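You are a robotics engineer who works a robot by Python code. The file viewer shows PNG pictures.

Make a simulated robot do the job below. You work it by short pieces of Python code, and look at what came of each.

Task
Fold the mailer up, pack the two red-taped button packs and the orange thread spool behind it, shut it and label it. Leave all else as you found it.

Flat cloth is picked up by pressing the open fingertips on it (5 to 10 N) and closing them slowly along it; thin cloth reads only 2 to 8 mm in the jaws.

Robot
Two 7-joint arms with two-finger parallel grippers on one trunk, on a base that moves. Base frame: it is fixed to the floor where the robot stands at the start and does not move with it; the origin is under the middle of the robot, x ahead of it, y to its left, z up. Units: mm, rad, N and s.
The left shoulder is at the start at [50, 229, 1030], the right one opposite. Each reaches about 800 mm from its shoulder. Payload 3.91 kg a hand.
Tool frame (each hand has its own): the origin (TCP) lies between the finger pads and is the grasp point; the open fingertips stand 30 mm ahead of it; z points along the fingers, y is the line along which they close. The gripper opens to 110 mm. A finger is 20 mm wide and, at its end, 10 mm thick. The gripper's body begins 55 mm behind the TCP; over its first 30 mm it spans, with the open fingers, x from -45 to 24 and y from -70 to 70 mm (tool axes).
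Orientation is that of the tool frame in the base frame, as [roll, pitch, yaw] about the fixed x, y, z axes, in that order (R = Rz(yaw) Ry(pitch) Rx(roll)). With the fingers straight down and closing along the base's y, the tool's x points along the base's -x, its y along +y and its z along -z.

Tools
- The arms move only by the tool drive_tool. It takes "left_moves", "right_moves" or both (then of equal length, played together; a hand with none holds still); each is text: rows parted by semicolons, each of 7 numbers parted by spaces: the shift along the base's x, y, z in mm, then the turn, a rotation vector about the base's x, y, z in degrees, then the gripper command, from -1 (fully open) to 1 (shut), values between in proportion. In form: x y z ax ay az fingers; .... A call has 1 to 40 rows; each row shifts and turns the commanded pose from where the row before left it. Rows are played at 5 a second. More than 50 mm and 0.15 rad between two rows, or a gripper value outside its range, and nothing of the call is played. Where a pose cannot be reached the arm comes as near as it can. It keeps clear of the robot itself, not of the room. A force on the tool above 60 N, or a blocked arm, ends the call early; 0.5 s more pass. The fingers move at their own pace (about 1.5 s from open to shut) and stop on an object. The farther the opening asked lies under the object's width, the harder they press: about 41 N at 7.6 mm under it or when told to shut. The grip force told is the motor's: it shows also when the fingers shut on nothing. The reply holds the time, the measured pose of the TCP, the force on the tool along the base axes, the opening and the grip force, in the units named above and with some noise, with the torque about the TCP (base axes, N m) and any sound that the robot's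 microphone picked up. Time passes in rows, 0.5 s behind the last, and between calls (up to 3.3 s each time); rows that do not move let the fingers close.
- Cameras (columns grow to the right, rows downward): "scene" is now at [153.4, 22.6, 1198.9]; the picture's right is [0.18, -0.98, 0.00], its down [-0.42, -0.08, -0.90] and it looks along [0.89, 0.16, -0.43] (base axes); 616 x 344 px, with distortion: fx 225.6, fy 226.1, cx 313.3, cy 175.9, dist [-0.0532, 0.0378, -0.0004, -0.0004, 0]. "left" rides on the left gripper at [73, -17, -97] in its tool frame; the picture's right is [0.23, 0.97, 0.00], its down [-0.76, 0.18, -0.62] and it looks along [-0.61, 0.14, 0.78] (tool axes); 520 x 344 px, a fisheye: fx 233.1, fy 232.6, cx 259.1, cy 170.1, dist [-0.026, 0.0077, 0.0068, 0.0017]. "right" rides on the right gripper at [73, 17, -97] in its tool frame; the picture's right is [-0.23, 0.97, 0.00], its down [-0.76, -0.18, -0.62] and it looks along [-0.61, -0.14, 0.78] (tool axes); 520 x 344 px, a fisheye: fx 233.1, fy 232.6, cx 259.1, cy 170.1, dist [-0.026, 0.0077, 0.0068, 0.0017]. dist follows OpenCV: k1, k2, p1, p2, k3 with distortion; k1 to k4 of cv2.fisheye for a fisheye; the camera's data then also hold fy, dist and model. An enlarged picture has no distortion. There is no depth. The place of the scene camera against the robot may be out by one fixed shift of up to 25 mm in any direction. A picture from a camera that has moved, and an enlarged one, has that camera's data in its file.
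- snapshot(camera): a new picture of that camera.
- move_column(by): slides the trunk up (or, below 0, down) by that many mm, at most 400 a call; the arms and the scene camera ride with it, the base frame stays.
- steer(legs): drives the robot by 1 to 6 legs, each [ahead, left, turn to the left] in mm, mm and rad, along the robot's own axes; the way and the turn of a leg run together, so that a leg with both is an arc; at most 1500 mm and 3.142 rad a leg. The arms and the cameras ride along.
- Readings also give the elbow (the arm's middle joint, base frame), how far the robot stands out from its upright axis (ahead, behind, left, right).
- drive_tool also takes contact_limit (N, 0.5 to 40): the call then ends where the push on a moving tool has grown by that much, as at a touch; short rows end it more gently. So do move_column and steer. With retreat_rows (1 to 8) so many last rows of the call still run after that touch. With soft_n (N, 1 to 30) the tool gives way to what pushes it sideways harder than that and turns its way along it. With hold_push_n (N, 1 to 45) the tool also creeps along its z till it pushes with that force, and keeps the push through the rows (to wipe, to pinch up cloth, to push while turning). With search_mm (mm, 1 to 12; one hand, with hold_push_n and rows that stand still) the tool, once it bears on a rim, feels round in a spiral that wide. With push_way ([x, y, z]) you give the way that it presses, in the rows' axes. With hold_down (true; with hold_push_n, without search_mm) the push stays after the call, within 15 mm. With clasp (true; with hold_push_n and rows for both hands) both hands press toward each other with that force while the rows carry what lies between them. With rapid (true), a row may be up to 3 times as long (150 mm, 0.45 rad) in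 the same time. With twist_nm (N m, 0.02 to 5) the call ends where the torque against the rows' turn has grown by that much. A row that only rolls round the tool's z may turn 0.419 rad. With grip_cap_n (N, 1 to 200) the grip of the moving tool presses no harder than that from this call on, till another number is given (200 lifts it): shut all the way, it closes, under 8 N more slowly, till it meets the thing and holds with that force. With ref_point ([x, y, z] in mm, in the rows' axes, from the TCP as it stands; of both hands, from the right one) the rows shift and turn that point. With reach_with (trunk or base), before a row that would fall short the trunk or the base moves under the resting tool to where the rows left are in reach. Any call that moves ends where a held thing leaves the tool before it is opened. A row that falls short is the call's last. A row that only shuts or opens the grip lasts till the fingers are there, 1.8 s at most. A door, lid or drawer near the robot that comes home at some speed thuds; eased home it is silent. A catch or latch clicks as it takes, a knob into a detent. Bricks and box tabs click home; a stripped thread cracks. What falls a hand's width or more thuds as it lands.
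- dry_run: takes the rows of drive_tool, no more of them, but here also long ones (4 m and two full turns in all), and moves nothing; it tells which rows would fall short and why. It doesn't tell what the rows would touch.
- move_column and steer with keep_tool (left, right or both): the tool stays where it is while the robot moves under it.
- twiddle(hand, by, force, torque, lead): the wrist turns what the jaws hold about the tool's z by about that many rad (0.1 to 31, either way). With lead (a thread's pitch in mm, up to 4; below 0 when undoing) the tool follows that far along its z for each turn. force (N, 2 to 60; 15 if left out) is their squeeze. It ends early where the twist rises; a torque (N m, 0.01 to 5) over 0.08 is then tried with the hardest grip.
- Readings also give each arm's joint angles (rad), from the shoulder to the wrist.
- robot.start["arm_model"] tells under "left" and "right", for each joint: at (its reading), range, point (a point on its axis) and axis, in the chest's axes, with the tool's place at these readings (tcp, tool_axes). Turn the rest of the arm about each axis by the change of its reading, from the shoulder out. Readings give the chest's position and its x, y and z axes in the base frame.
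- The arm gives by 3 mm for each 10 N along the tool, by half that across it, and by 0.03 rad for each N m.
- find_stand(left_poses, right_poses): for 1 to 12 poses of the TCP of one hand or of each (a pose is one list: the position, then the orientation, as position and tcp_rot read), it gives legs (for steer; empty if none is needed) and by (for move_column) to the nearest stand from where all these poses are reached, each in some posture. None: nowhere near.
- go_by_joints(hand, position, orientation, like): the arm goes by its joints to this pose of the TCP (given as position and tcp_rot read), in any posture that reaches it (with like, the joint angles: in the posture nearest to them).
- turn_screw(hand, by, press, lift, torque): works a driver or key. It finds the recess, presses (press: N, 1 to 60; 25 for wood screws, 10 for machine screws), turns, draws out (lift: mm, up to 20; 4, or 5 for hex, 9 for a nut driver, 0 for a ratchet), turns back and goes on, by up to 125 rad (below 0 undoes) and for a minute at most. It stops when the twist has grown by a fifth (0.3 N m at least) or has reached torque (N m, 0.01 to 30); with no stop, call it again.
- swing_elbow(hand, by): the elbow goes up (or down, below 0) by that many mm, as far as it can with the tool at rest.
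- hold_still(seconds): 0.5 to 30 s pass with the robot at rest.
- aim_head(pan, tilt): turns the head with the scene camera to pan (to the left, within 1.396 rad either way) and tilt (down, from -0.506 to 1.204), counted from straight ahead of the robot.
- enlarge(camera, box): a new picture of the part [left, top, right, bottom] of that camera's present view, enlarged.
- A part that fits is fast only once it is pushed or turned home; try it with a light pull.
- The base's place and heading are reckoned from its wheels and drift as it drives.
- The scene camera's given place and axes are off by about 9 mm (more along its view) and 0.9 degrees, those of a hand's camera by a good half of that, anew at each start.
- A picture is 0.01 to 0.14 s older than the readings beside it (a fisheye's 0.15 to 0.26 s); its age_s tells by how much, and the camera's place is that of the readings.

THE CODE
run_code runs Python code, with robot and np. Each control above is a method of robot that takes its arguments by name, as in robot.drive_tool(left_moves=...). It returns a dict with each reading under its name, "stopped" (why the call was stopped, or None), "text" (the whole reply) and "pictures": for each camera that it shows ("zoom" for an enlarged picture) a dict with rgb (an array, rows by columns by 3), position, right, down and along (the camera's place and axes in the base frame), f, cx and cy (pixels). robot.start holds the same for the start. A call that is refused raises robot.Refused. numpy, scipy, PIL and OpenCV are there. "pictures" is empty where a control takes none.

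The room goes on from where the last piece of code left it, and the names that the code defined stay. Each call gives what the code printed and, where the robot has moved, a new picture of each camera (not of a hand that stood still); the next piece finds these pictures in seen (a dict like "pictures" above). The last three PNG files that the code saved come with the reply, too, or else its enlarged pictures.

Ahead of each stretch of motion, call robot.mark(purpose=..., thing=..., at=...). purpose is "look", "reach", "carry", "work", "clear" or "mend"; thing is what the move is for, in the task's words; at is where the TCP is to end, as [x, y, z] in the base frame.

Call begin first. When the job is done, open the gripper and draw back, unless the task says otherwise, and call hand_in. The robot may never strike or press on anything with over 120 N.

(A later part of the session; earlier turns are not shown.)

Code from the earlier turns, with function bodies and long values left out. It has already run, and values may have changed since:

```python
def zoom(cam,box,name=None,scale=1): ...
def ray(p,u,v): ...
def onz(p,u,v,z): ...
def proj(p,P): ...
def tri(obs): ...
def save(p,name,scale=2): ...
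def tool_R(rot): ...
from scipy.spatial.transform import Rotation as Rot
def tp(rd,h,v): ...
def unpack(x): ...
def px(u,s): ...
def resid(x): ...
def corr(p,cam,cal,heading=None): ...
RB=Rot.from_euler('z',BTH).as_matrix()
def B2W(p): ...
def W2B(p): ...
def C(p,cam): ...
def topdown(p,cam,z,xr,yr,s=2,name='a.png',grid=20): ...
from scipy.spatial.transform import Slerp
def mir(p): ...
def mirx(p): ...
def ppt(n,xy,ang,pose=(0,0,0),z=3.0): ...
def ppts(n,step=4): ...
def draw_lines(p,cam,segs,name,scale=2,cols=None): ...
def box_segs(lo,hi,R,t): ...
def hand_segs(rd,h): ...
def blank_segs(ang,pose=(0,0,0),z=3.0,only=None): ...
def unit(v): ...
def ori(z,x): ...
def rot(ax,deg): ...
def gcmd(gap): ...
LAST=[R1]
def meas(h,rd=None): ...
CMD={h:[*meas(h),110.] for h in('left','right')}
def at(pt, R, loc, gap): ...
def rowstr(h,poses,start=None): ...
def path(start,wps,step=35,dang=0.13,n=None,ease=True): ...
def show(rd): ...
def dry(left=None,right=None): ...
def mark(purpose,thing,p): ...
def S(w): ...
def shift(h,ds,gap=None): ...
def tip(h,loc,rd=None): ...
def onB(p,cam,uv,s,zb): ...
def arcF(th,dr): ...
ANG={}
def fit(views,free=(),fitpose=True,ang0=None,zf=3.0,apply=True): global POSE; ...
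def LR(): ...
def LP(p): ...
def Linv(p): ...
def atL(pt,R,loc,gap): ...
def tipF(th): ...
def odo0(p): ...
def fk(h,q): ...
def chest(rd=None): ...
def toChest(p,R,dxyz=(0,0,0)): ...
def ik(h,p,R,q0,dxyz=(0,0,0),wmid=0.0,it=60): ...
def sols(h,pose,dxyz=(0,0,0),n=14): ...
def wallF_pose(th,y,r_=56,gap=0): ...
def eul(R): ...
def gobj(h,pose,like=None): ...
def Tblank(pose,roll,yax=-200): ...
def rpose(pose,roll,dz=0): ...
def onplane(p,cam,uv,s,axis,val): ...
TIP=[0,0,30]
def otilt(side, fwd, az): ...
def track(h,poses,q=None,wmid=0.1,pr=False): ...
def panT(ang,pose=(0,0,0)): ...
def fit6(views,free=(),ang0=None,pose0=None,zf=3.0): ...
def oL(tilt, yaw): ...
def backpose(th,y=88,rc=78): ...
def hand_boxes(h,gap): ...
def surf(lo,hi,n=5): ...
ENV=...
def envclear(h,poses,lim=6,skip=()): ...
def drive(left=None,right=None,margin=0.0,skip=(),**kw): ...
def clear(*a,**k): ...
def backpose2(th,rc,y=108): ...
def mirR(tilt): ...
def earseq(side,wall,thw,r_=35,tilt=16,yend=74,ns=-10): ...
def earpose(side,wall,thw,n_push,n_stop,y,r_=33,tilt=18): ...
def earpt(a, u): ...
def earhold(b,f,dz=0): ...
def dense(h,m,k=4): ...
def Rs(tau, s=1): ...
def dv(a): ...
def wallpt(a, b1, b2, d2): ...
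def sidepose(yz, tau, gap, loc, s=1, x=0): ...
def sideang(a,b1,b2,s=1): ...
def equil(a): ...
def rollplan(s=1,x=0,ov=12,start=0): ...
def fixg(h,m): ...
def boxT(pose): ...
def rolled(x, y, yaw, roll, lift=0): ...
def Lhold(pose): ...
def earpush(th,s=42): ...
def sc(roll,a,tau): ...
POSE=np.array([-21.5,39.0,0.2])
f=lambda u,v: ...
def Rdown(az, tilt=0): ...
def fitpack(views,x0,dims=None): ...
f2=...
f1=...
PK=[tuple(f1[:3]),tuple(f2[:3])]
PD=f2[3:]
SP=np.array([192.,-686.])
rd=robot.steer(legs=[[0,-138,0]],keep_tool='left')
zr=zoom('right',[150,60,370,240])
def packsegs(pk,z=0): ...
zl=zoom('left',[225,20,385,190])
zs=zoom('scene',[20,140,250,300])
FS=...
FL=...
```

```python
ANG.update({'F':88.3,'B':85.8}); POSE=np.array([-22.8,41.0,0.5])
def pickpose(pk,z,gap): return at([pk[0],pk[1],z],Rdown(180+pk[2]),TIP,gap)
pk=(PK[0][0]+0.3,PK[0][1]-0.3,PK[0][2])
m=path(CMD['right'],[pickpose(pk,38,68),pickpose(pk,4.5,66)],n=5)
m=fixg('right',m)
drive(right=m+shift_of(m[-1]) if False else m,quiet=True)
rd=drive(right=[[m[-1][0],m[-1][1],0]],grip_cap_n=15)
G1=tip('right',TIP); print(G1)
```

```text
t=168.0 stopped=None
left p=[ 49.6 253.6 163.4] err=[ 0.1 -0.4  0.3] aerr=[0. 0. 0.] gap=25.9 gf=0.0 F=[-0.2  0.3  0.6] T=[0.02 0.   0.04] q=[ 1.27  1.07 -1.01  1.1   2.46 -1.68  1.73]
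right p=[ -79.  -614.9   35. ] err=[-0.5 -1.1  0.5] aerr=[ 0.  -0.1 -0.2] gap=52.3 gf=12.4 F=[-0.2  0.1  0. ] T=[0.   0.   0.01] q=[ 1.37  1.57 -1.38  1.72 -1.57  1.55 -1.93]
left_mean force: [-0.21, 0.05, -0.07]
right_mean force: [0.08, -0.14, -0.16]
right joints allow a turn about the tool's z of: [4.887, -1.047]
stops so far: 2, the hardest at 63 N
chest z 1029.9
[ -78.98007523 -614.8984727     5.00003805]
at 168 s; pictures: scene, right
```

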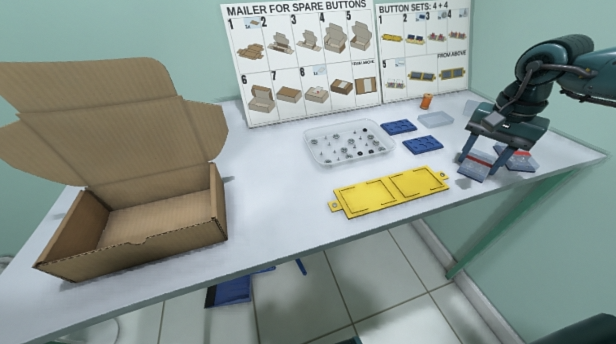

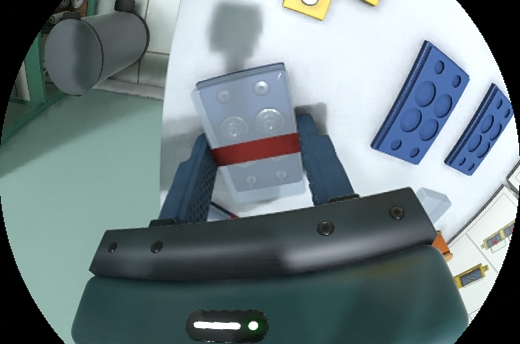

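```python
def boxpose(x,y,z,gap,tilt=0): return atL([x,y,z],Rdown(180,tilt),TIP,gap)
def carry(dest,z0=88):
    p0,R0,g=CMD['right']; t0=p0+R0@TIP; sl=Slerp([0,1],Rot.from_matrix([R0,dest[1]])); td=dest[0]+dest[1]@TIP
    d=td-t0; d[2]=0; L=np.linalg.norm(d); u=d/L
    w=[at(t0+u*8+[0,0,32],R0,TIP,g),at(np.r_[(t0+u*120)[:2],z0-4],sl(0.2).as_matrix(),TIP,g),at(np.r_[(t0+d*0.62)[:2],z0+12],sl(0.72).as_matrix(),TIP,g),at(np.r_[(td-u*40)[:2],z0+2],dest[1],TIP,g),dest]
    return path(CMD['right'],w,step=44,dang=0.14)
m=carry(boxpose(10,51,76,0))
cl=clear('right',dense('right',m),ANG,POSE); print(len(m),cl,envclear('right',m[1:]))
assert min([c[0] for c in cl]+[9])>4
dry(right=m)
mark('carry','first red-taped button pack',boxpose(10,51,8,0)[0])
rd=drive(right=m,skip=('bench',))
zr=zoom('right',[90,0,430,260])
draw_lines(zr,'right',blank_segs(ANG,POSE,only=['oL','tL','oR','tR','F','B','base']),'a.png',2)
```

```text
21 [] []
every row is in reach
t=172.7 stopped=None
left p=[ 49.6 253.4 163.5] err=[ 0.  -0.6  0.4] aerr=[-0.  -0.   0.1] gap=25.9 gf=0.1 F=[ 0.2  0.  -0.5] T=[-0.01 -0.02  0.02] q=[ 1.27  1.07 -1.01  1.1   2.46 -1.69  1.73]
right p=[-15.1  92.1 106.2] err=[-1.8 -0.   0.2] aerr=[-0.3 -0.1 -0. ] gap=52.3 gf=11.9 F=[0.2 0.1 0.4] T=[ 0.03 -0.01  0.01] q=[ 1.74 -0.42 -1.57  0.82 -1.41  1.63 -1.91]
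right joints allow a turn about the tool's z of: [4.887, -1.047]
stops so far: 2, the hardest at 63 N
chest z 1029.4
at 173 s; pictures: scene, right, a.png
```

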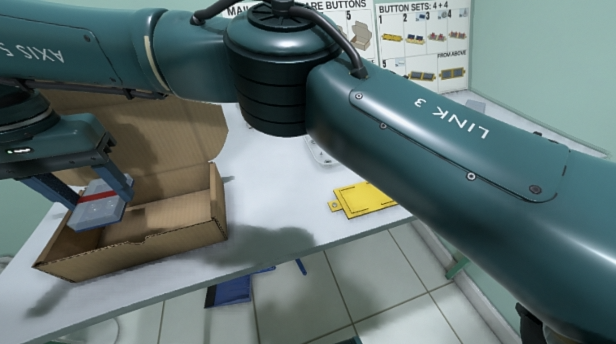

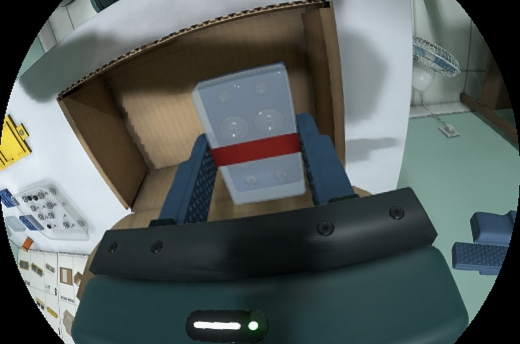

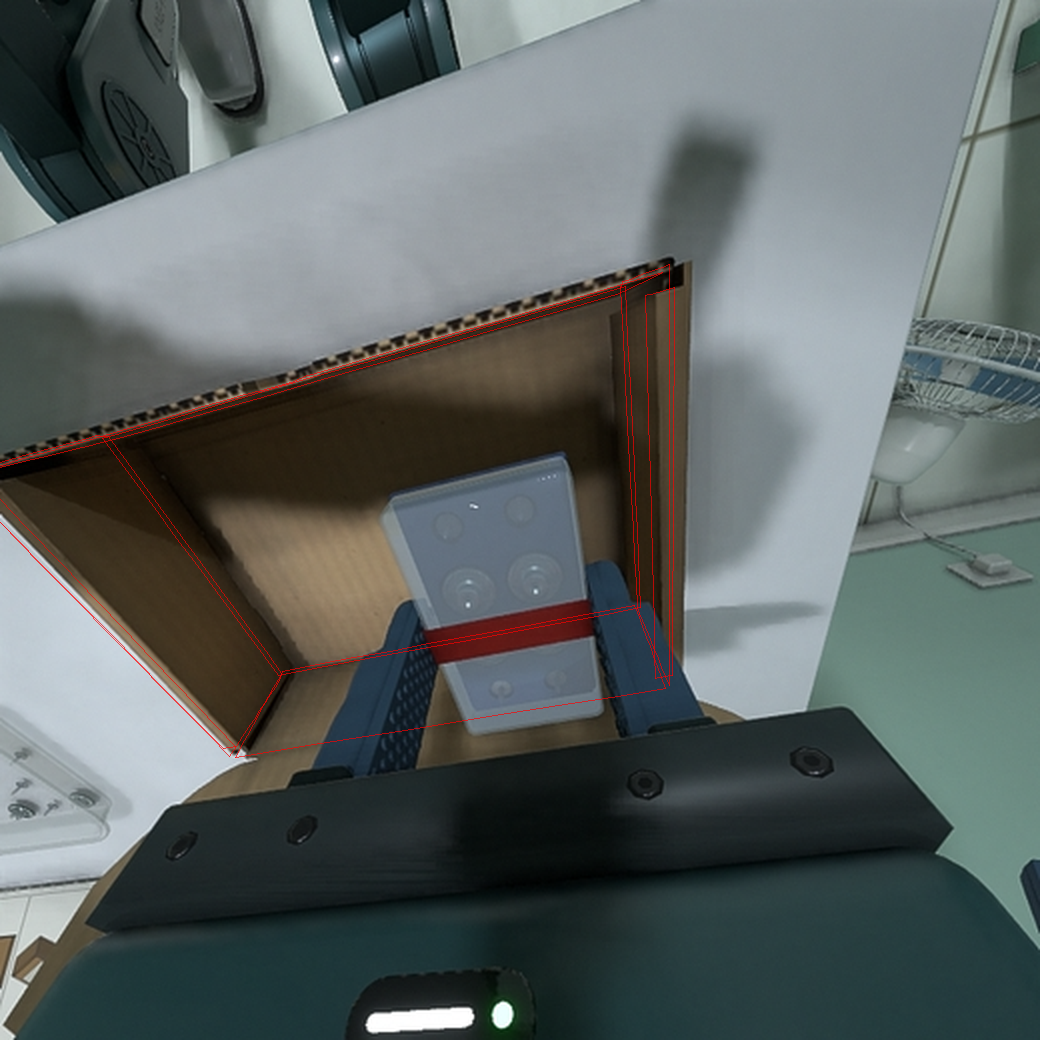

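```python
POSE=np.array([-22.8,42.5,0.5])
m=path(CMD['right'],[boxpose(10,51,22,0),boxpose(10,51,7.7,0)],n=6)
rd=drive(right=m)
print(Linv(tip('right',TIP)))
zr=zoom('right',[90,0,430,260],'a.png',2)
```

```text
t=174.2 stopped=None
left p=[ 49.6 253.6 163.4] err=[ 0.1 -0.4  0.3] aerr=[0. 0. 0.] gap=25.9 gf=0.0 F=[0.4 0.5 0.6] T=[-0.02 -0.01  0.02] q=[ 1.27  1.07 -1.01  1.1   2.46 -1.68  1.73]
right p=[-13.2  91.7  39.1] err=[ 0.1 -1.9  1.4] aerr=[-0.1 -0.2 -0. ] gap=52.3 gf=12.1 F=[ 0.5 -0.  -0.7] T=[ 0.    0.01 -0.01] q=[ 1.62 -0.41 -1.66  0.85 -1.47  1.52 -1.89]
right joints allow a turn about the tool's z of: [4.887, -1.047]
stops so far: 2, the hardest at 63 N
chest z 1029.5
[10.16152516 49.0066581   9.10034083]
at 174 s; pictures: scene, right, a.png
```

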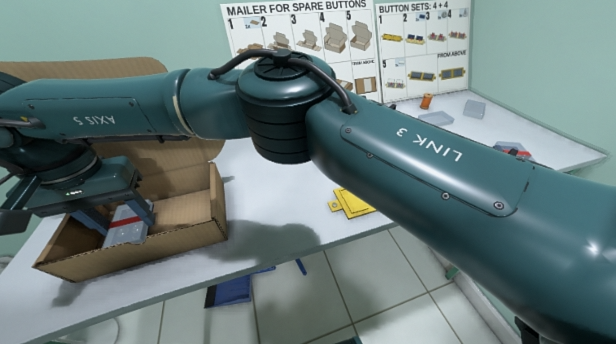

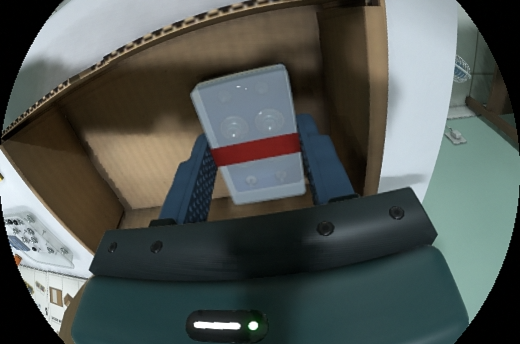

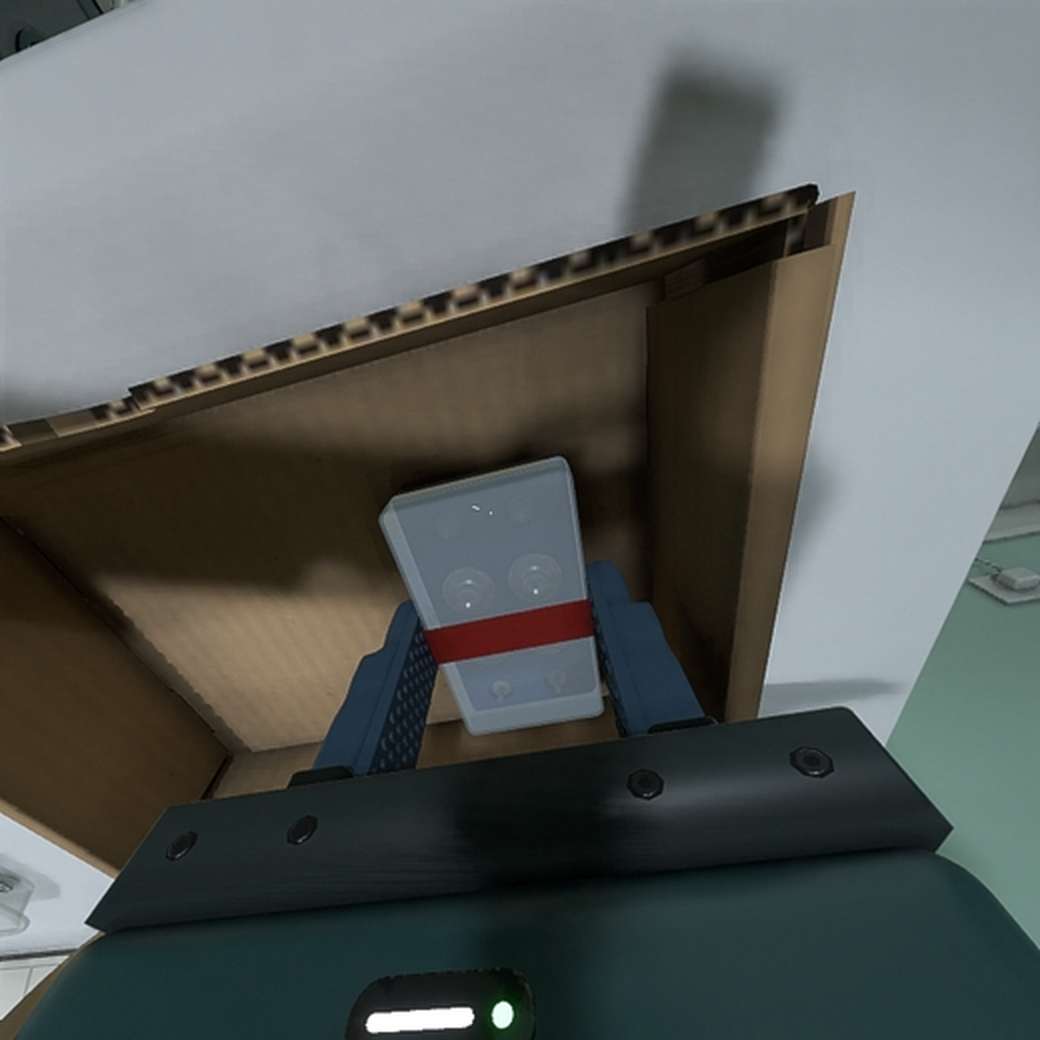

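```python
def leave(dest,g1,z0=80,g2=None):
    p0,R0,g=CMD['right']; t0=p0+R0@TIP; sl=Slerp([0,1],Rot.from_matrix([R0,dest[1]])); td=dest[0]+dest[1]@TIP
    d=td-t0; d[2]=0; L=np.linalg.norm(d); u=d/L; g2=dest[2]
    return [at(t0+[0,0,26],R0,TIP,g1),at(np.r_[(t0+u*8)[:2],z0-4],R0,TIP,g1),at(np.r_[(t0+u*110)[:2],z0+16],sl(0.1).as_matrix(),TIP,g1),at(np.r_[(t0+d*0.6)[:2],z0+14],sl(0.65).as_matrix(),TIP,g2),dest]
dn=shift('right',[[0,1.5,-1.6]])
op=[[dn[0][0],dn[0][1],58]]
drive(right=dn+op,quiet=True)
P1=Linv(tip('right',TIP)); print('released at',P1.round(1),LAST[0]['right_finger_gap'],LAST[0]['right_ft_force'])
assert LAST[0]['right_finger_gap']>55
pk2=(PK[1][0]+0.3,PK[1][1]-0.3,PK[1][2])
m=fixg('right',path(CMD['right'],leave(pickpose(pk2,42,68),58),step=44,dang=0.14))
cl=clear('right',dense('right',m),ANG,POSE); print(len(m),cl,envclear('right',m))
assert min([c[0] for c in cl]+[9])>1.5
mark('reach','far red-taped button pack',pickpose(pk2,4.5,66)[0])
rd=drive(right=m)
zr=zoom('right',[150,30,370,240])
draw_lines(zr,'right',packsegs(pk2),'a.png',2)
```

```text
released at [ 9.1 50.2  7.9] 58.3 [-0.2, 0.4, -1.0]
24 [(3.0, ('f+u', 'iL'), 0), (3.0, ('f+u', 'tL'), 0), (7.0, ('f+u', 'eBL'), 0), (7.2, ('f+', 'base'), 0), (7.2, ('f-', 'base'), 0)] []
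t=180.3 stopped=None
left p=[ 49.6 253.8 163.3] err=[ 0.  -0.2  0.2] aerr=[0. 0. 0.] gap=25.9 gf=0.0 F=[ 0.5 -0.2  0.4] T=[-0.04 -0.01  0.01] q=[ 1.27  1.07 -1.01  1.1   2.46 -1.69  1.73]
right p=[ -85.2 -724.8   74.6] err=[-1.3 -1.6  2.6] aerr=[-0.  -0.2  0. ] gap=68.2 gf=0.0 F=[ 0.8 -0.2  0.6] T=[ 0.02 -0.02 -0.03] q=[ 1.46  1.55 -1.34  1.32 -1.6   1.68 -2.9 ]
right joints allow a turn about the tool's z of: [5.76, 0.0]
stops so far: 2, the hardest at 63 N
chest z 1028.7
at 180 s; pictures: scene, right, a.png
```

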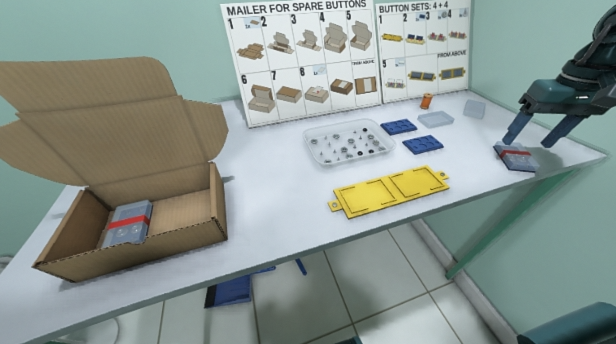

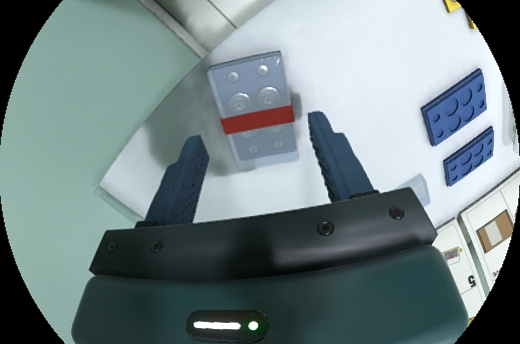

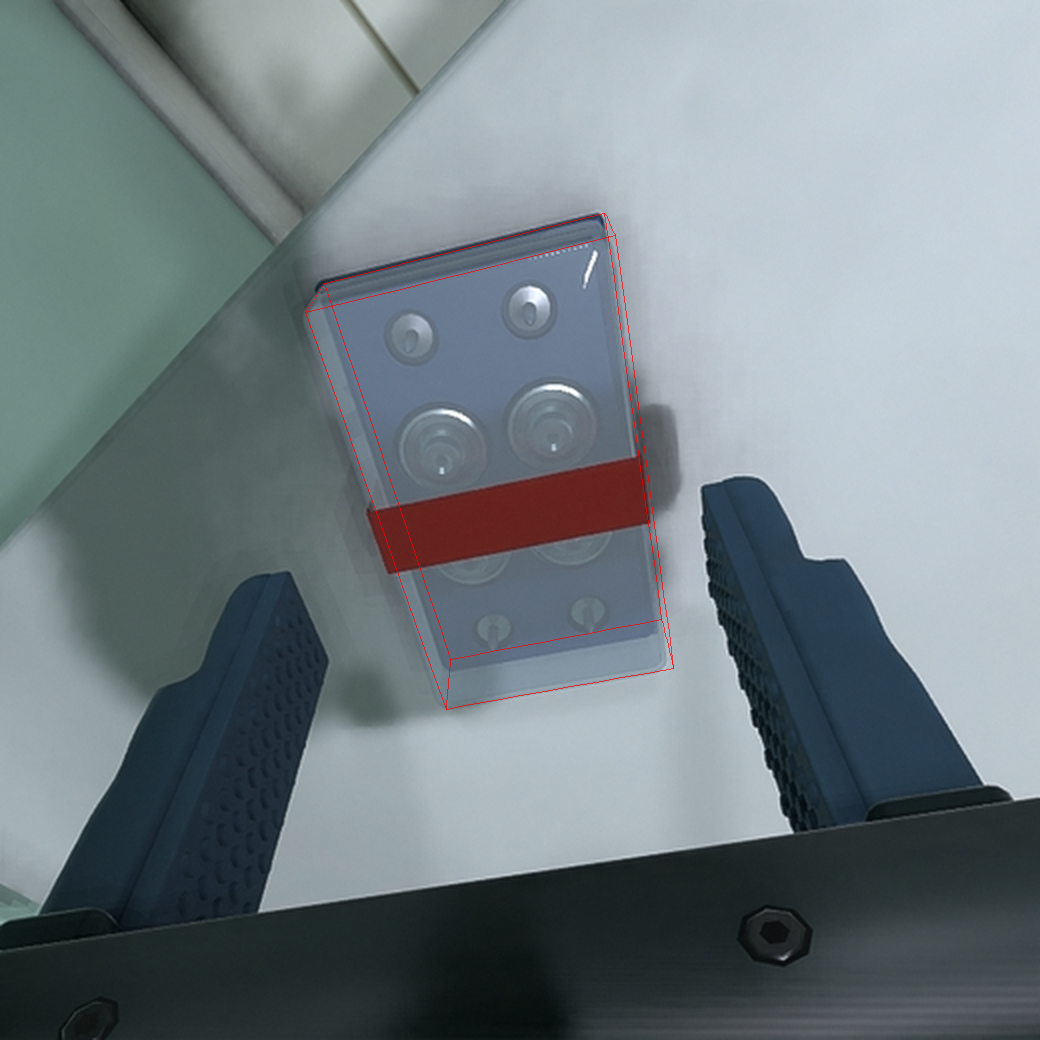

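```python
m=path(CMD['right'],[pickpose(pk2,4.0,68)],n=3)
drive(right=m,quiet=True)
rd=drive(right=[[m[-1][0],m[-1][1],0]],quiet=True)
G2=tip('right',TIP); print(G2.round(1),rd['right_finger_gap'],rd['right_gripper_force'],rd['right_ft_force'])
assert 49<rd['right_finger_gap']<55
m=carry(boxpose(10,-18,74,0))
cl=clear('right',dense('right',m),ANG,POSE); print(len(m),cl)
assert min([c[0] for c in cl]+[9])>4
mark('carry','second red-taped button pack',boxpose(10,-18,7,0)[0])
rd=drive(right=m,skip=('bench',))
zr=zoom('right',[90,0,430,260])
pkin=lambda x,y:(*LP([x,y,0])[:2],POSE[2])
draw_lines(zr,'right',packsegs(pkin(9.1,50.2),3)+blank_segs(ANG,POSE,only=['tL','tR','F']),'a.png',2)
print(Linv(tip('right',TIP)))
```

```text
[ -83.7 -723.1    3.8] 52.6 12.1 [0.4, 0.8, 0.2]
22 []
t=188.1 stopped=None
left p=[ 49.6 253.6 163.4] err=[ 0.  -0.4  0.3] aerr=[0. 0. 0.] gap=25.9 gf=0.1 F=[ 0.4  0.3 -0.2] T=[-0.01 -0.03 -0.01] q=[ 1.27  1.07 -1.01  1.1   2.46 -1.69  1.73]
right p=[-13.3  23.6 105.1] err=[-0.6 -1.   1.1] aerr=[0.  0.2 0.1] gap=52.6 gf=11.9 F=[-0.6  0.2 -0.8] T=[ 0.03 -0.03  0.  ] q=[ 1.66 -0.15 -1.46  1.18 -1.52  1.69 -1.81]
right joints allow a turn about the tool's z of: [4.712, -1.047]
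stops so far: 2, the hardest at 63 N
chest z 1028.2
[  9.23450009 -18.99748776  75.10024527]
at 188 s; pictures: scene, right, a.png
```

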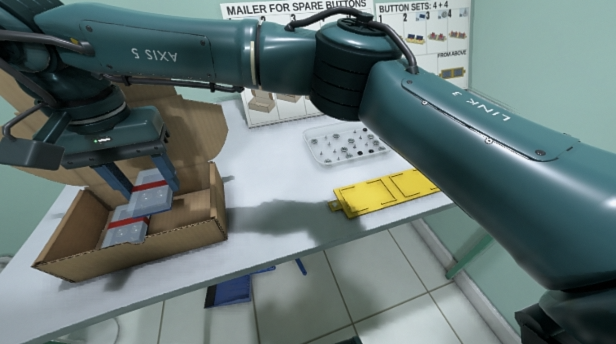

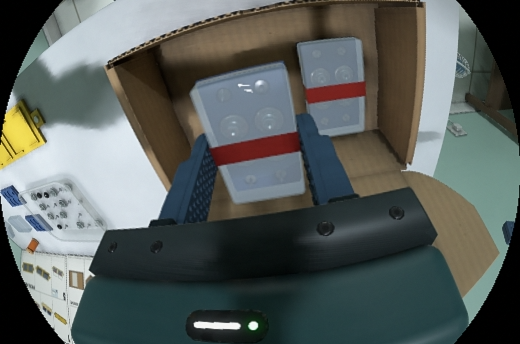

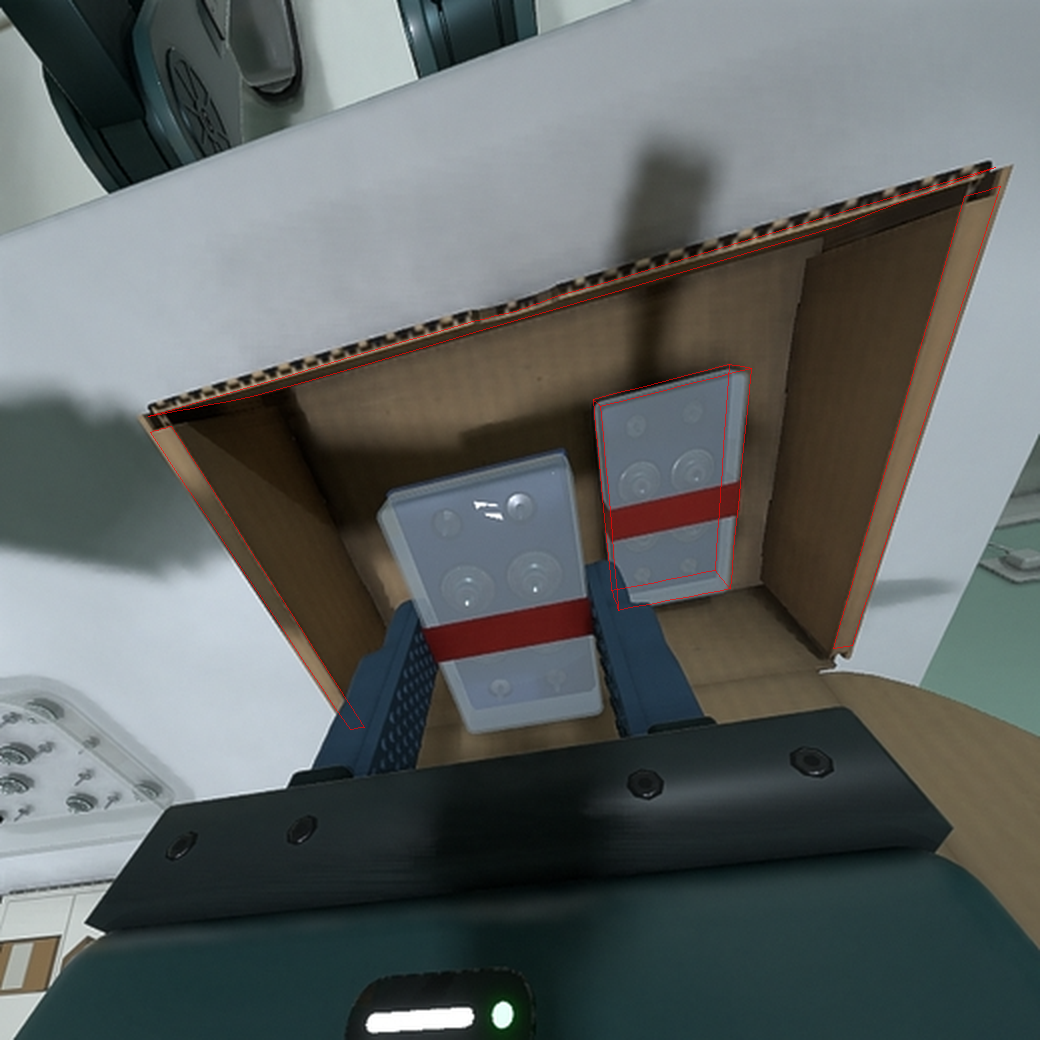

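```python
m=path(CMD['right'],[boxpose(10,-17,20,0),boxpose(10,-17,5.6,0)],n=6)
rd=drive(right=m+[[m[-1][0],m[-1][1],58]],quiet=True)
P2=Linv(tip('right',TIP)); print('released at',P2.round(1),rd['right_finger_gap'],rd['right_ft_force'],rd['stopped'])
assert rd['right_finger_gap']>55
RSP=Rdown(149,28); LS=np.array([0,0,20.])
GS=at([SP[0],SP[1],37.5],RSP,LS,48)
PSP=[GS[0]-RSP[:,2]*55,RSP,48]
w=leave(PSP,58)
w[3][0]=w[3][0]+[-25,0,8]
m=fixg('right',path(CMD['right'],w,step=44,dang=0.14))
cl=clear('right',dense('right',m),ANG,POSE); print(len(m),cl,envclear('right',m+[GS],lim=30))
tr=track('right',m+[GS]); print([(round(t[1]),round(float(t[3]),2)) for t in tr],tr[-1][0].round(2))
dry(right=m+path(m[-1],[GS],n=4))
```

```text
released at [ 10.  -18.6   6.5] 58.4 [-0.1, 0.4, -0.3] None
21 [(-0.9, ('conn', 'dR'), 19), (-0.7, ('conn', 'lid'), 19), (2.5, ('conn', 'tuck'), 18), (6.7, ('f+', 'base'), 0), (6.7, ('f-', 'base'), 0)] [(13.9, ('f+', 'bench'), 0), (13.9, ('f-', 'bench'), 0)]
[(0, 0.26), (0, 0.27), (0, 0.32), (0, 0.43), (0, 0.45), (0, 0.47), (0, 0.48), (0, 0.49), (0, 0.49), (0, 0.49), (0, 0.49), (0, 0.49), (0, 0.5), (0, 0.51), (0, 0.54), (0, 0.57), (0, 0.62), (0, 0.6), (0, 0.5), (0, 0.39), (0, 0.34), (0, 0.21)] [ 1.58  0.85 -1.63  0.61 -1.69  1.08 -2.79]
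every row is in reach
at 190 s; pictures: scene, right
```

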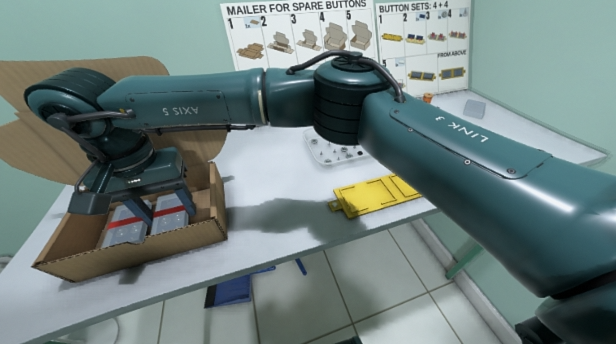

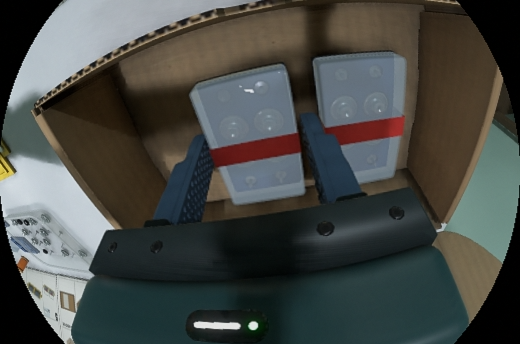

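```python
p0,R0,g=CMD['right']; t0=p0+R0@TIP; sl=Slerp([0,1],Rot.from_matrix([R0,RSP]))
w=[at(t0+[0,0,26],R0,TIP,58),at([t0[0]-3,t0[1]-8,78],R0,TIP,58),at([-20,-100,98],sl(0.08).as_matrix(),TIP,58),at([-5,-230,102],sl(0.3).as_matrix(),TIP,58),at([80,-500,98],sl(0.8).as_matrix(),TIP,48),PSP]
m=fixg('right',path(CMD['right'],w,step=44,dang=0.14))
cl=clear('right',dense('right',m),ANG,POSE); print(len(m),cl,envclear('right',m,lim=30))
assert min([c[0] for c in cl]+[9])>5
mark('reach','orange thread spool',GS[0])
rd=drive(right=m)
zr=zoom('right',[190,60,330,200])
def spoolsegs(c,z0=0,h=42,r=14.2):
    a=np.linspace(0,2*np.pi,17); o=[]
    for z in(z0,z0+h):
        Q=B2W(np.c_[c[0]+r*np.cos(a),c[1]+r*np.sin(a),np.full(17,z)]); o+=list(zip(Q[:-1],Q[1:]))
    return o
draw_lines(zr,'right',spoolsegs(SP),'a.png',2)
```

```text
22 [(6.6, ('f+', 'base'), 0), (6.6, ('f-', 'base'), 0)] [(13.6, ('f+', 'bench'), 0), (13.6, ('f-', 'bench'), 0)]
t=194.8 stopped=None
left p=[ 49.5 253.9 163.3] err=[-0.  -0.1  0.2] aerr=[0. 0. 0.] gap=25.9 gf=0.1 F=[-0.8  0.9  0.4] T=[ 0.01 -0.01  0.  ] q=[ 1.27  1.07 -1.01  1.1   2.46 -1.69  1.73]
right p=[ 162.  -670.4  105.7] err=[ 0.2 -2.5  2. ] aerr=[ 0.2 -0.4  0. ] gap=47.5 gf=0.1 F=[ 0.8  0.1 -0.8] T=[-0.01  0.   -0.04] q=[ 1.58  0.98 -1.41  0.88 -1.88  1.26 -2.68]
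right joints allow a turn about the tool's z of: [5.76, -0.349]
stops so far: 2, the hardest at 63 N
chest z 1028.6
at 195 s; pictures: scene, right, a.png
```

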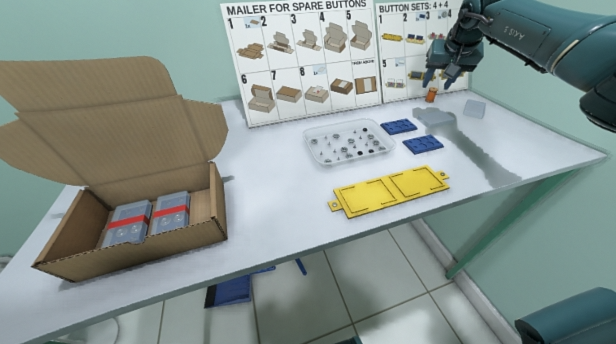

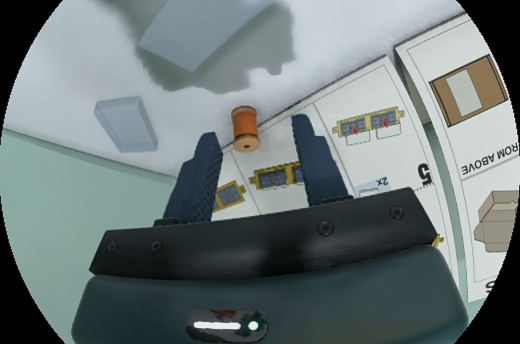

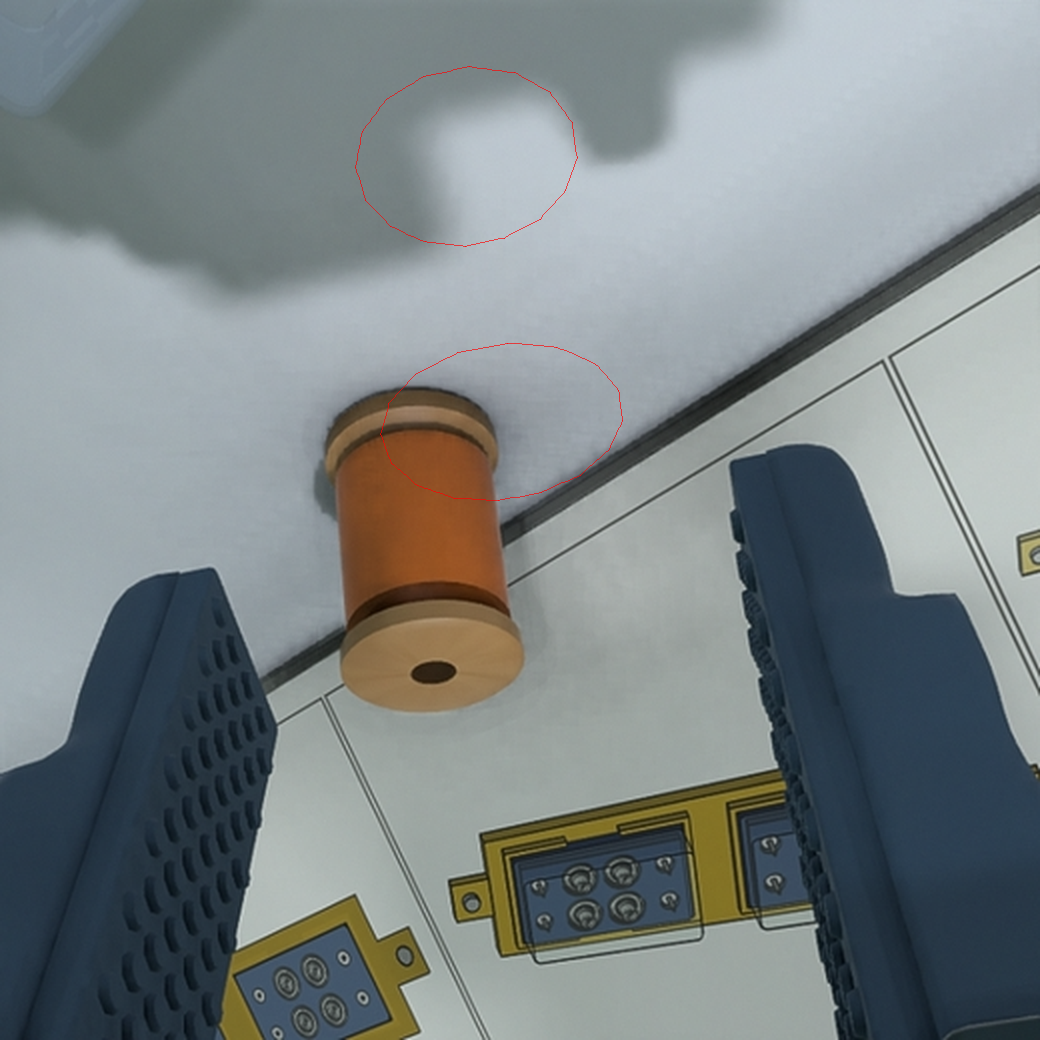

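```python
zq2=zoom('scene',[395,65,475,125])
draw_lines(zq2,'scene',spoolsegs(SP),'a.png',2)
print('top',[onB(zr,'right',(433,671),2,h).round(1) for h in(40,42,44)])
print('base',(0.5*(onB(zr,'right',(325,458),2,2)+onB(zr,'right',(497,452),2,2))).round(1), np.linalg.norm(onB(zr,'right',(325,458),2,2)-onB(zr,'right',(497,452),2,2)))
print('sheet edge',[onB(zr,'right',uv,2,0).round(1) for uv in((270,680),(1039,186))])
print(LAST[0]['text'])
```

```text
top [array([ 228.2, -733.6,   40. ]), array([ 225.6, -731.2,   42. ]), array([ 223. , -728.9,   44. ])]
base [ 226.  -731.4    2. ] 27.58794799244264
sheet edge [array([ 256.2, -803.2,    0. ]), array([ 253.8, -636.1,    0. ])]
time_s: 194.8
left_position: [268.4, 693.9, 963.3]
left_tcp_rot: [-3.142, -1.139, -0.6]
left_ft_force: [-1.2, -0.2, 0.4]
left_ft_torque: [0.01, 0.0, 0.0]
left_finger_gap: 25.9
left_gripper_force: 0.1
left_joint angles: [1.272, 1.073, -1.014, 1.096, 2.461, -1.686, 1.728]
left_elbow: [-13.4, 528.4, 994.8]
right_position: [1091.9, 259.4, 905.7]
right_tcp_rot: [3.134, 0.493, -2.722]
right_ft_force: [0.4, 0.7, -0.8]
right_ft_torque: [-0.01, -0.01, -0.04]
right_finger_gap: 47.5
right_gripper_force: 0.1
right_joint angles: [1.585, 0.976, -1.412, 0.876, -1.881, 1.258, -2.681]
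right_elbow: [803.4, 6.4, 1034.9]
right joints allow a turn about the tool's z of: [5.76, -0.349]
trunk travel left (down, up): [-249.0, 254.0]
robot x, y, heading: [274.4, 77.8, 0.968]
stands out: [648.0, 295.0, 573.0, 617.0]
chest position: [274.3, 80.1, 1028.6]
chest axes: [[0.5665, 0.8241, 0.0], [-0.8241, 0.5665, 0.0], [0.0, 0.0, 1.0]]
head pan, tilt: [-0.319, 0.778]
stops so far: 2, the hardest at 63 N
at 195 s; pictures: a.png
```

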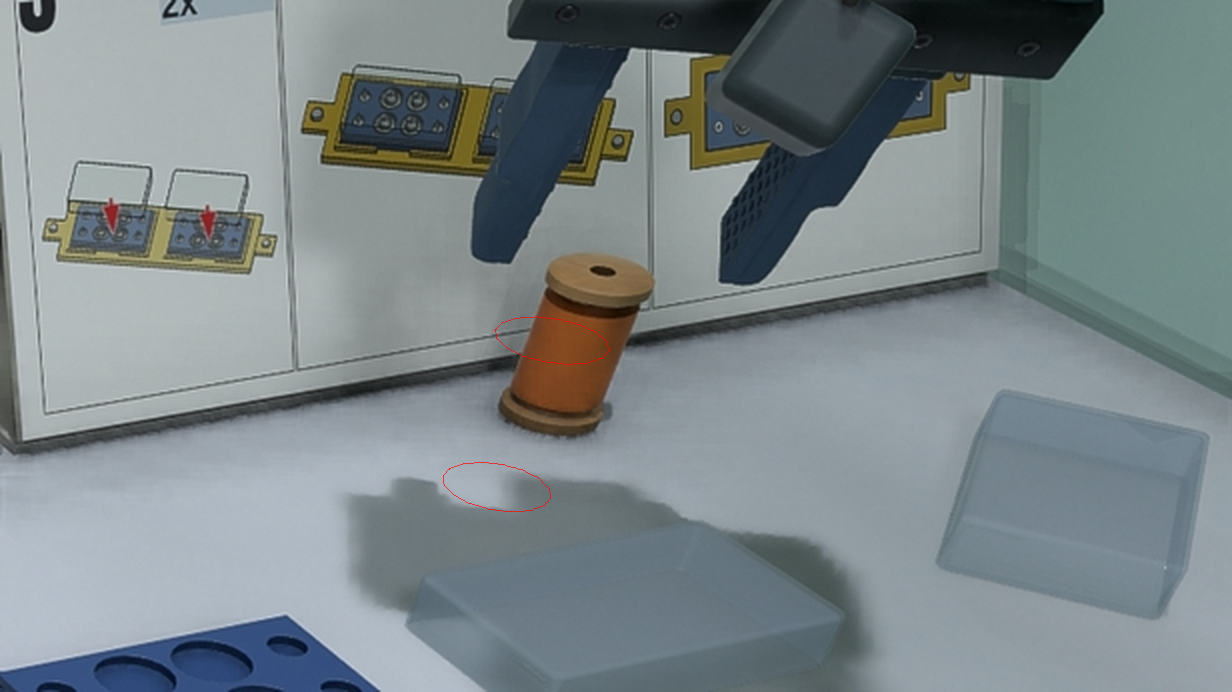

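```python
X,r_=tri([(C(zq2,'scene'),*px((602,271),2)),(C(zr,'right'),*px((433,671),2))]); print(W2B(X).round(1),np.round(r_,1))
print(ENV['sheet'][0].round(2),ENV['sheet'][1])
SP=np.array([225.7,-731.3])
for az,tl in((149,40),(154,41),(160,42)):
    R_=Rdown(az,tl); G_=at([SP[0],SP[1],37.5],R_,LS,42); P_=[G_[0]-R_[:,2]*32,R_,42]
    m=path(CMD['right'],[P_,G_],step=25)
    tr=track('right',m); print(az,tl,len(m),envclear('right',m,lim=25),round(tr[-1][1],1),tr[-1][0].round(2)); 
    rd=robot.dry_run(right_moves=rowstr('right',m)); print(rd['text'])
```

```text
[ 231.5 -736.6   37.5] [0. 0.]
[[ 0.93  0.    0.37]
 [ 0.    1.    0.  ]
 [-0.37  0.    0.93]] [ 245. -149.    0.]
149 40 6 [(5.5, ('f+', 'sheet'), 5), (20.6, ('f+u', 'sheet'), 5), (23.4, ('f+', 'bench'), 5), (23.4, ('f-', 'bench'), 5)] 0.0 [ 1.5   0.72 -1.5   0.28 -1.7   0.83 -3.  ]
every row is in reach
154 41 6 [(7.2, ('f+', 'sheet'), 5), (23.4, ('f+', 'bench'), 5), (23.4, ('f+u', 'sheet'), 5), (23.4, ('f-', 'bench'), 5)] 29.9 [ 1.49  0.77 -1.49  0.34 -1.64  0.81 -3.  ]
right hand would fall short: row 6 (row 6: joint 7 at its end (1 is at the shoulder); short by 9.0 mm and 0.0 rad; another posture of the arm reaches the last pose; with reach_with the robot looks for a place from which the rows are in reach)
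160 42 6 [(9.5, ('f+', 'sheet'), 5), (23.4, ('f+', 'bench'), 5), (23.4, ('f-', 'bench'), 5)] 86.9 [ 1.47  0.78 -1.42  0.32 -1.57  0.8  -3.  ]
right hand would fall short: row 4, 5, 6 (row 4: joint 7 at its end (1 is at the shoulder); short by 8.0 mm and 0.035 rad; another posture of the arm reaches the last pose; with reach_with the robot looks for a place from which the rows are in reach)
at 195 s; pictures: scene
```

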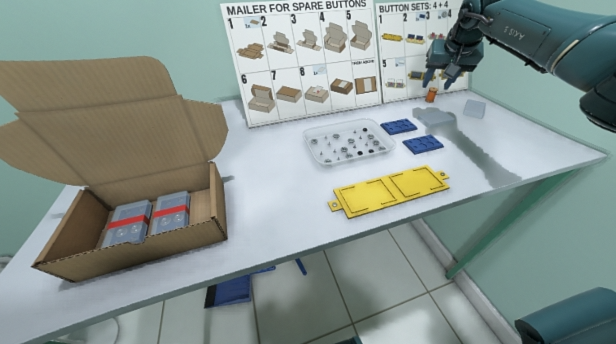

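```python
RSP=Rdown(142,44); GS=at([SP[0],SP[1],37.5],RSP,LS,42); P_=[GS[0]-RSP[:,2]*32,RSP,42]
m=fixg('right',path(CMD['right'],[P_,GS],step=22))
tr=track('right',m); print(len(m),envclear('right',m,lim=25),round(tr[-1][1],1),tr[-1][0].round(2))
rd=robot.dry_run(right_moves=rowstr('right',m)); print(rd['text']); assert 'every row' in rd['text']
mark('reach','orange thread spool',GS[0])
rd=drive(right=m)
zr=zoom('right',[190,60,330,200])
draw_lines(zr,'right',spoolsegs(SP),'a.png',2)
print((meas('right')[1].T@(np.array([*onB(zr,'right',(520,520),2,42)[:2],42])-meas('right')[0])))
```

```text
6 [(3.8, ('f+', 'sheet'), 5), (18.1, ('f+u', 'sheet'), 5), (23.4, ('f+', 'bench'), 5), (23.4, ('f-', 'bench'), 5)] 0.0 [ 1.51  0.8  -1.62  0.52 -1.88  0.79 -2.6 ]
every row is in reach
t=196.4 stopped=None
left p=[ 49.6 253.6 163.3] err=[ 0.  -0.4  0.2] aerr=[0. 0. 0.] gap=25.9 gf=0.2 F=[-1.2 -1.8 -0.4] T=[-0.02  0.02  0.05] q=[ 1.27  1.07 -1.01  1.1   2.46 -1.69  1.73]
right p=[ 214.7 -723.8   52.3] err=[-0.1 -1.1  0.4] aerr=[0.2 0.2 0.1] gap=41.9 gf=0.0 F=[-0.4 -0.1 -0.1] T=[-0.02  0.03 -0.03] q=[ 1.45  0.79 -1.42  0.49 -2.    0.82 -2.64]
right joints allow a turn about the tool's z of: [5.76, -0.349]
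stops so far: 2, the hardest at 63 N
chest z 1028.6
[ 32.38362192   9.09309735 -16.75839542]
at 196 s; pictures: scene, right, a.png
```

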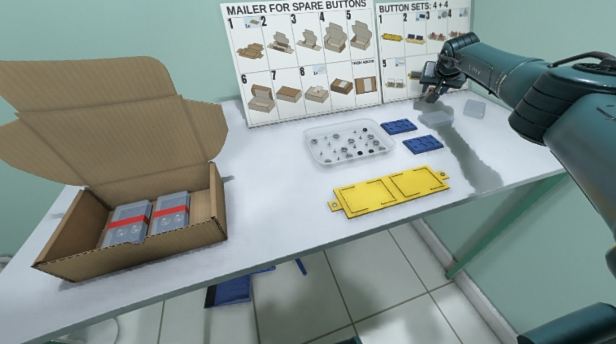

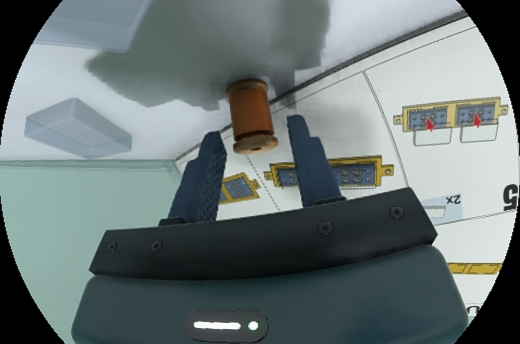

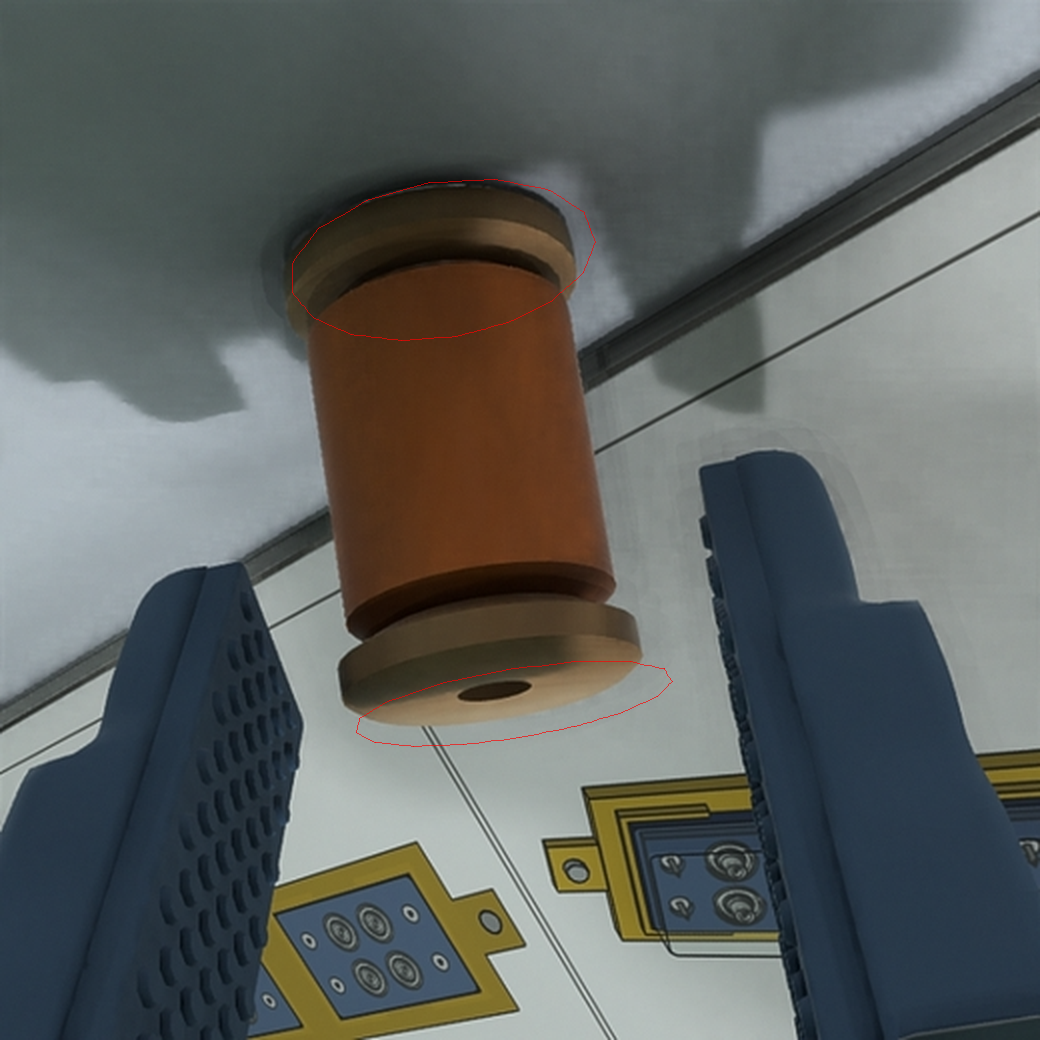

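```python
c=CMD['right']
rd=drive(right=[[c[0],c[1],0]])
GSz=tip('right',LS); print(GSz.round(1))
RSB=LR()@Rdown(180,44)
def spoolpose(z,gap=0,x=22,y=-65): return at(LP([x,y,z]),RSB,LS,gap)
sl=Slerp([0,1],Rot.from_matrix([RSP,RSB]))
w=[at(GSz+[-10,8,26],RSP,LS,0),at([165,-655,105],sl(0.1).as_matrix(),LS,0),at([40,-380,122],sl(0.6).as_matrix(),LS,0),at([-4,-150,125],RSB,LS,0),spoolpose(122,0,19,-80),spoolpose(104)]
mS=path(CMD['right'],w,step=42,dang=0.14)
dn=path(mS[-1],[spoolpose(52),spoolpose(GSz[2]+3-0.8)],n=6)
g28=lambda m:[[p,R,34] for p,R,g in m]
print(len(mS),clear('right',g28(dense('right',mS+dn)),ANG,POSE),envclear('right',g28(mS),lim=10))
dry(right=mS+dn)
zr=zoom('right',[190,60,330,200],'a.png',2)
```

```text
t=198.1 stopped=None
left p=[ 49.6 253.6 163.3] err=[ 0.  -0.4  0.2] aerr=[0. 0. 0.] gap=25.9 gf=0.1 F=[-0.2 -1.1 -0.9] T=[-0.01  0.01  0.  ] q=[ 1.27  1.07 -1.01  1.1   2.46 -1.69  1.73]
right p=[ 215.7 -723.8   52. ] err=[ 1.  -1.1  0.1] aerr=[0.1 0.  0.1] gap=27.0 gf=11.7 F=[-0.2 -0.8  0.3] T=[0.01 0.01 0.01] q=[ 1.45  0.79 -1.42  0.49 -2.    0.82 -2.64]
left_mean force: [0.01, 0.03, -0.02]
right_mean force: [0.06, -0.13, 0.03]
right joints allow a turn about the tool's z of: [5.76, -0.349]
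stops so far: 2, the hardest at 63 N
chest z 1028.6
[ 226.7 -732.3   37.6]
23 [(2.5, ('f-u', 'iR'), 115), (2.5, ('f-u', 'tR'), 115), (6.5, ('f-u', 'eBR'), 115), (7.5, ('f-', 'iR'), 115), (7.5, ('f-', 'tR'), 109), (7.5, ('f-u', 'eFR'), 115)] []
every row is in reach
at 198 s; pictures: scene, right, a.png
```

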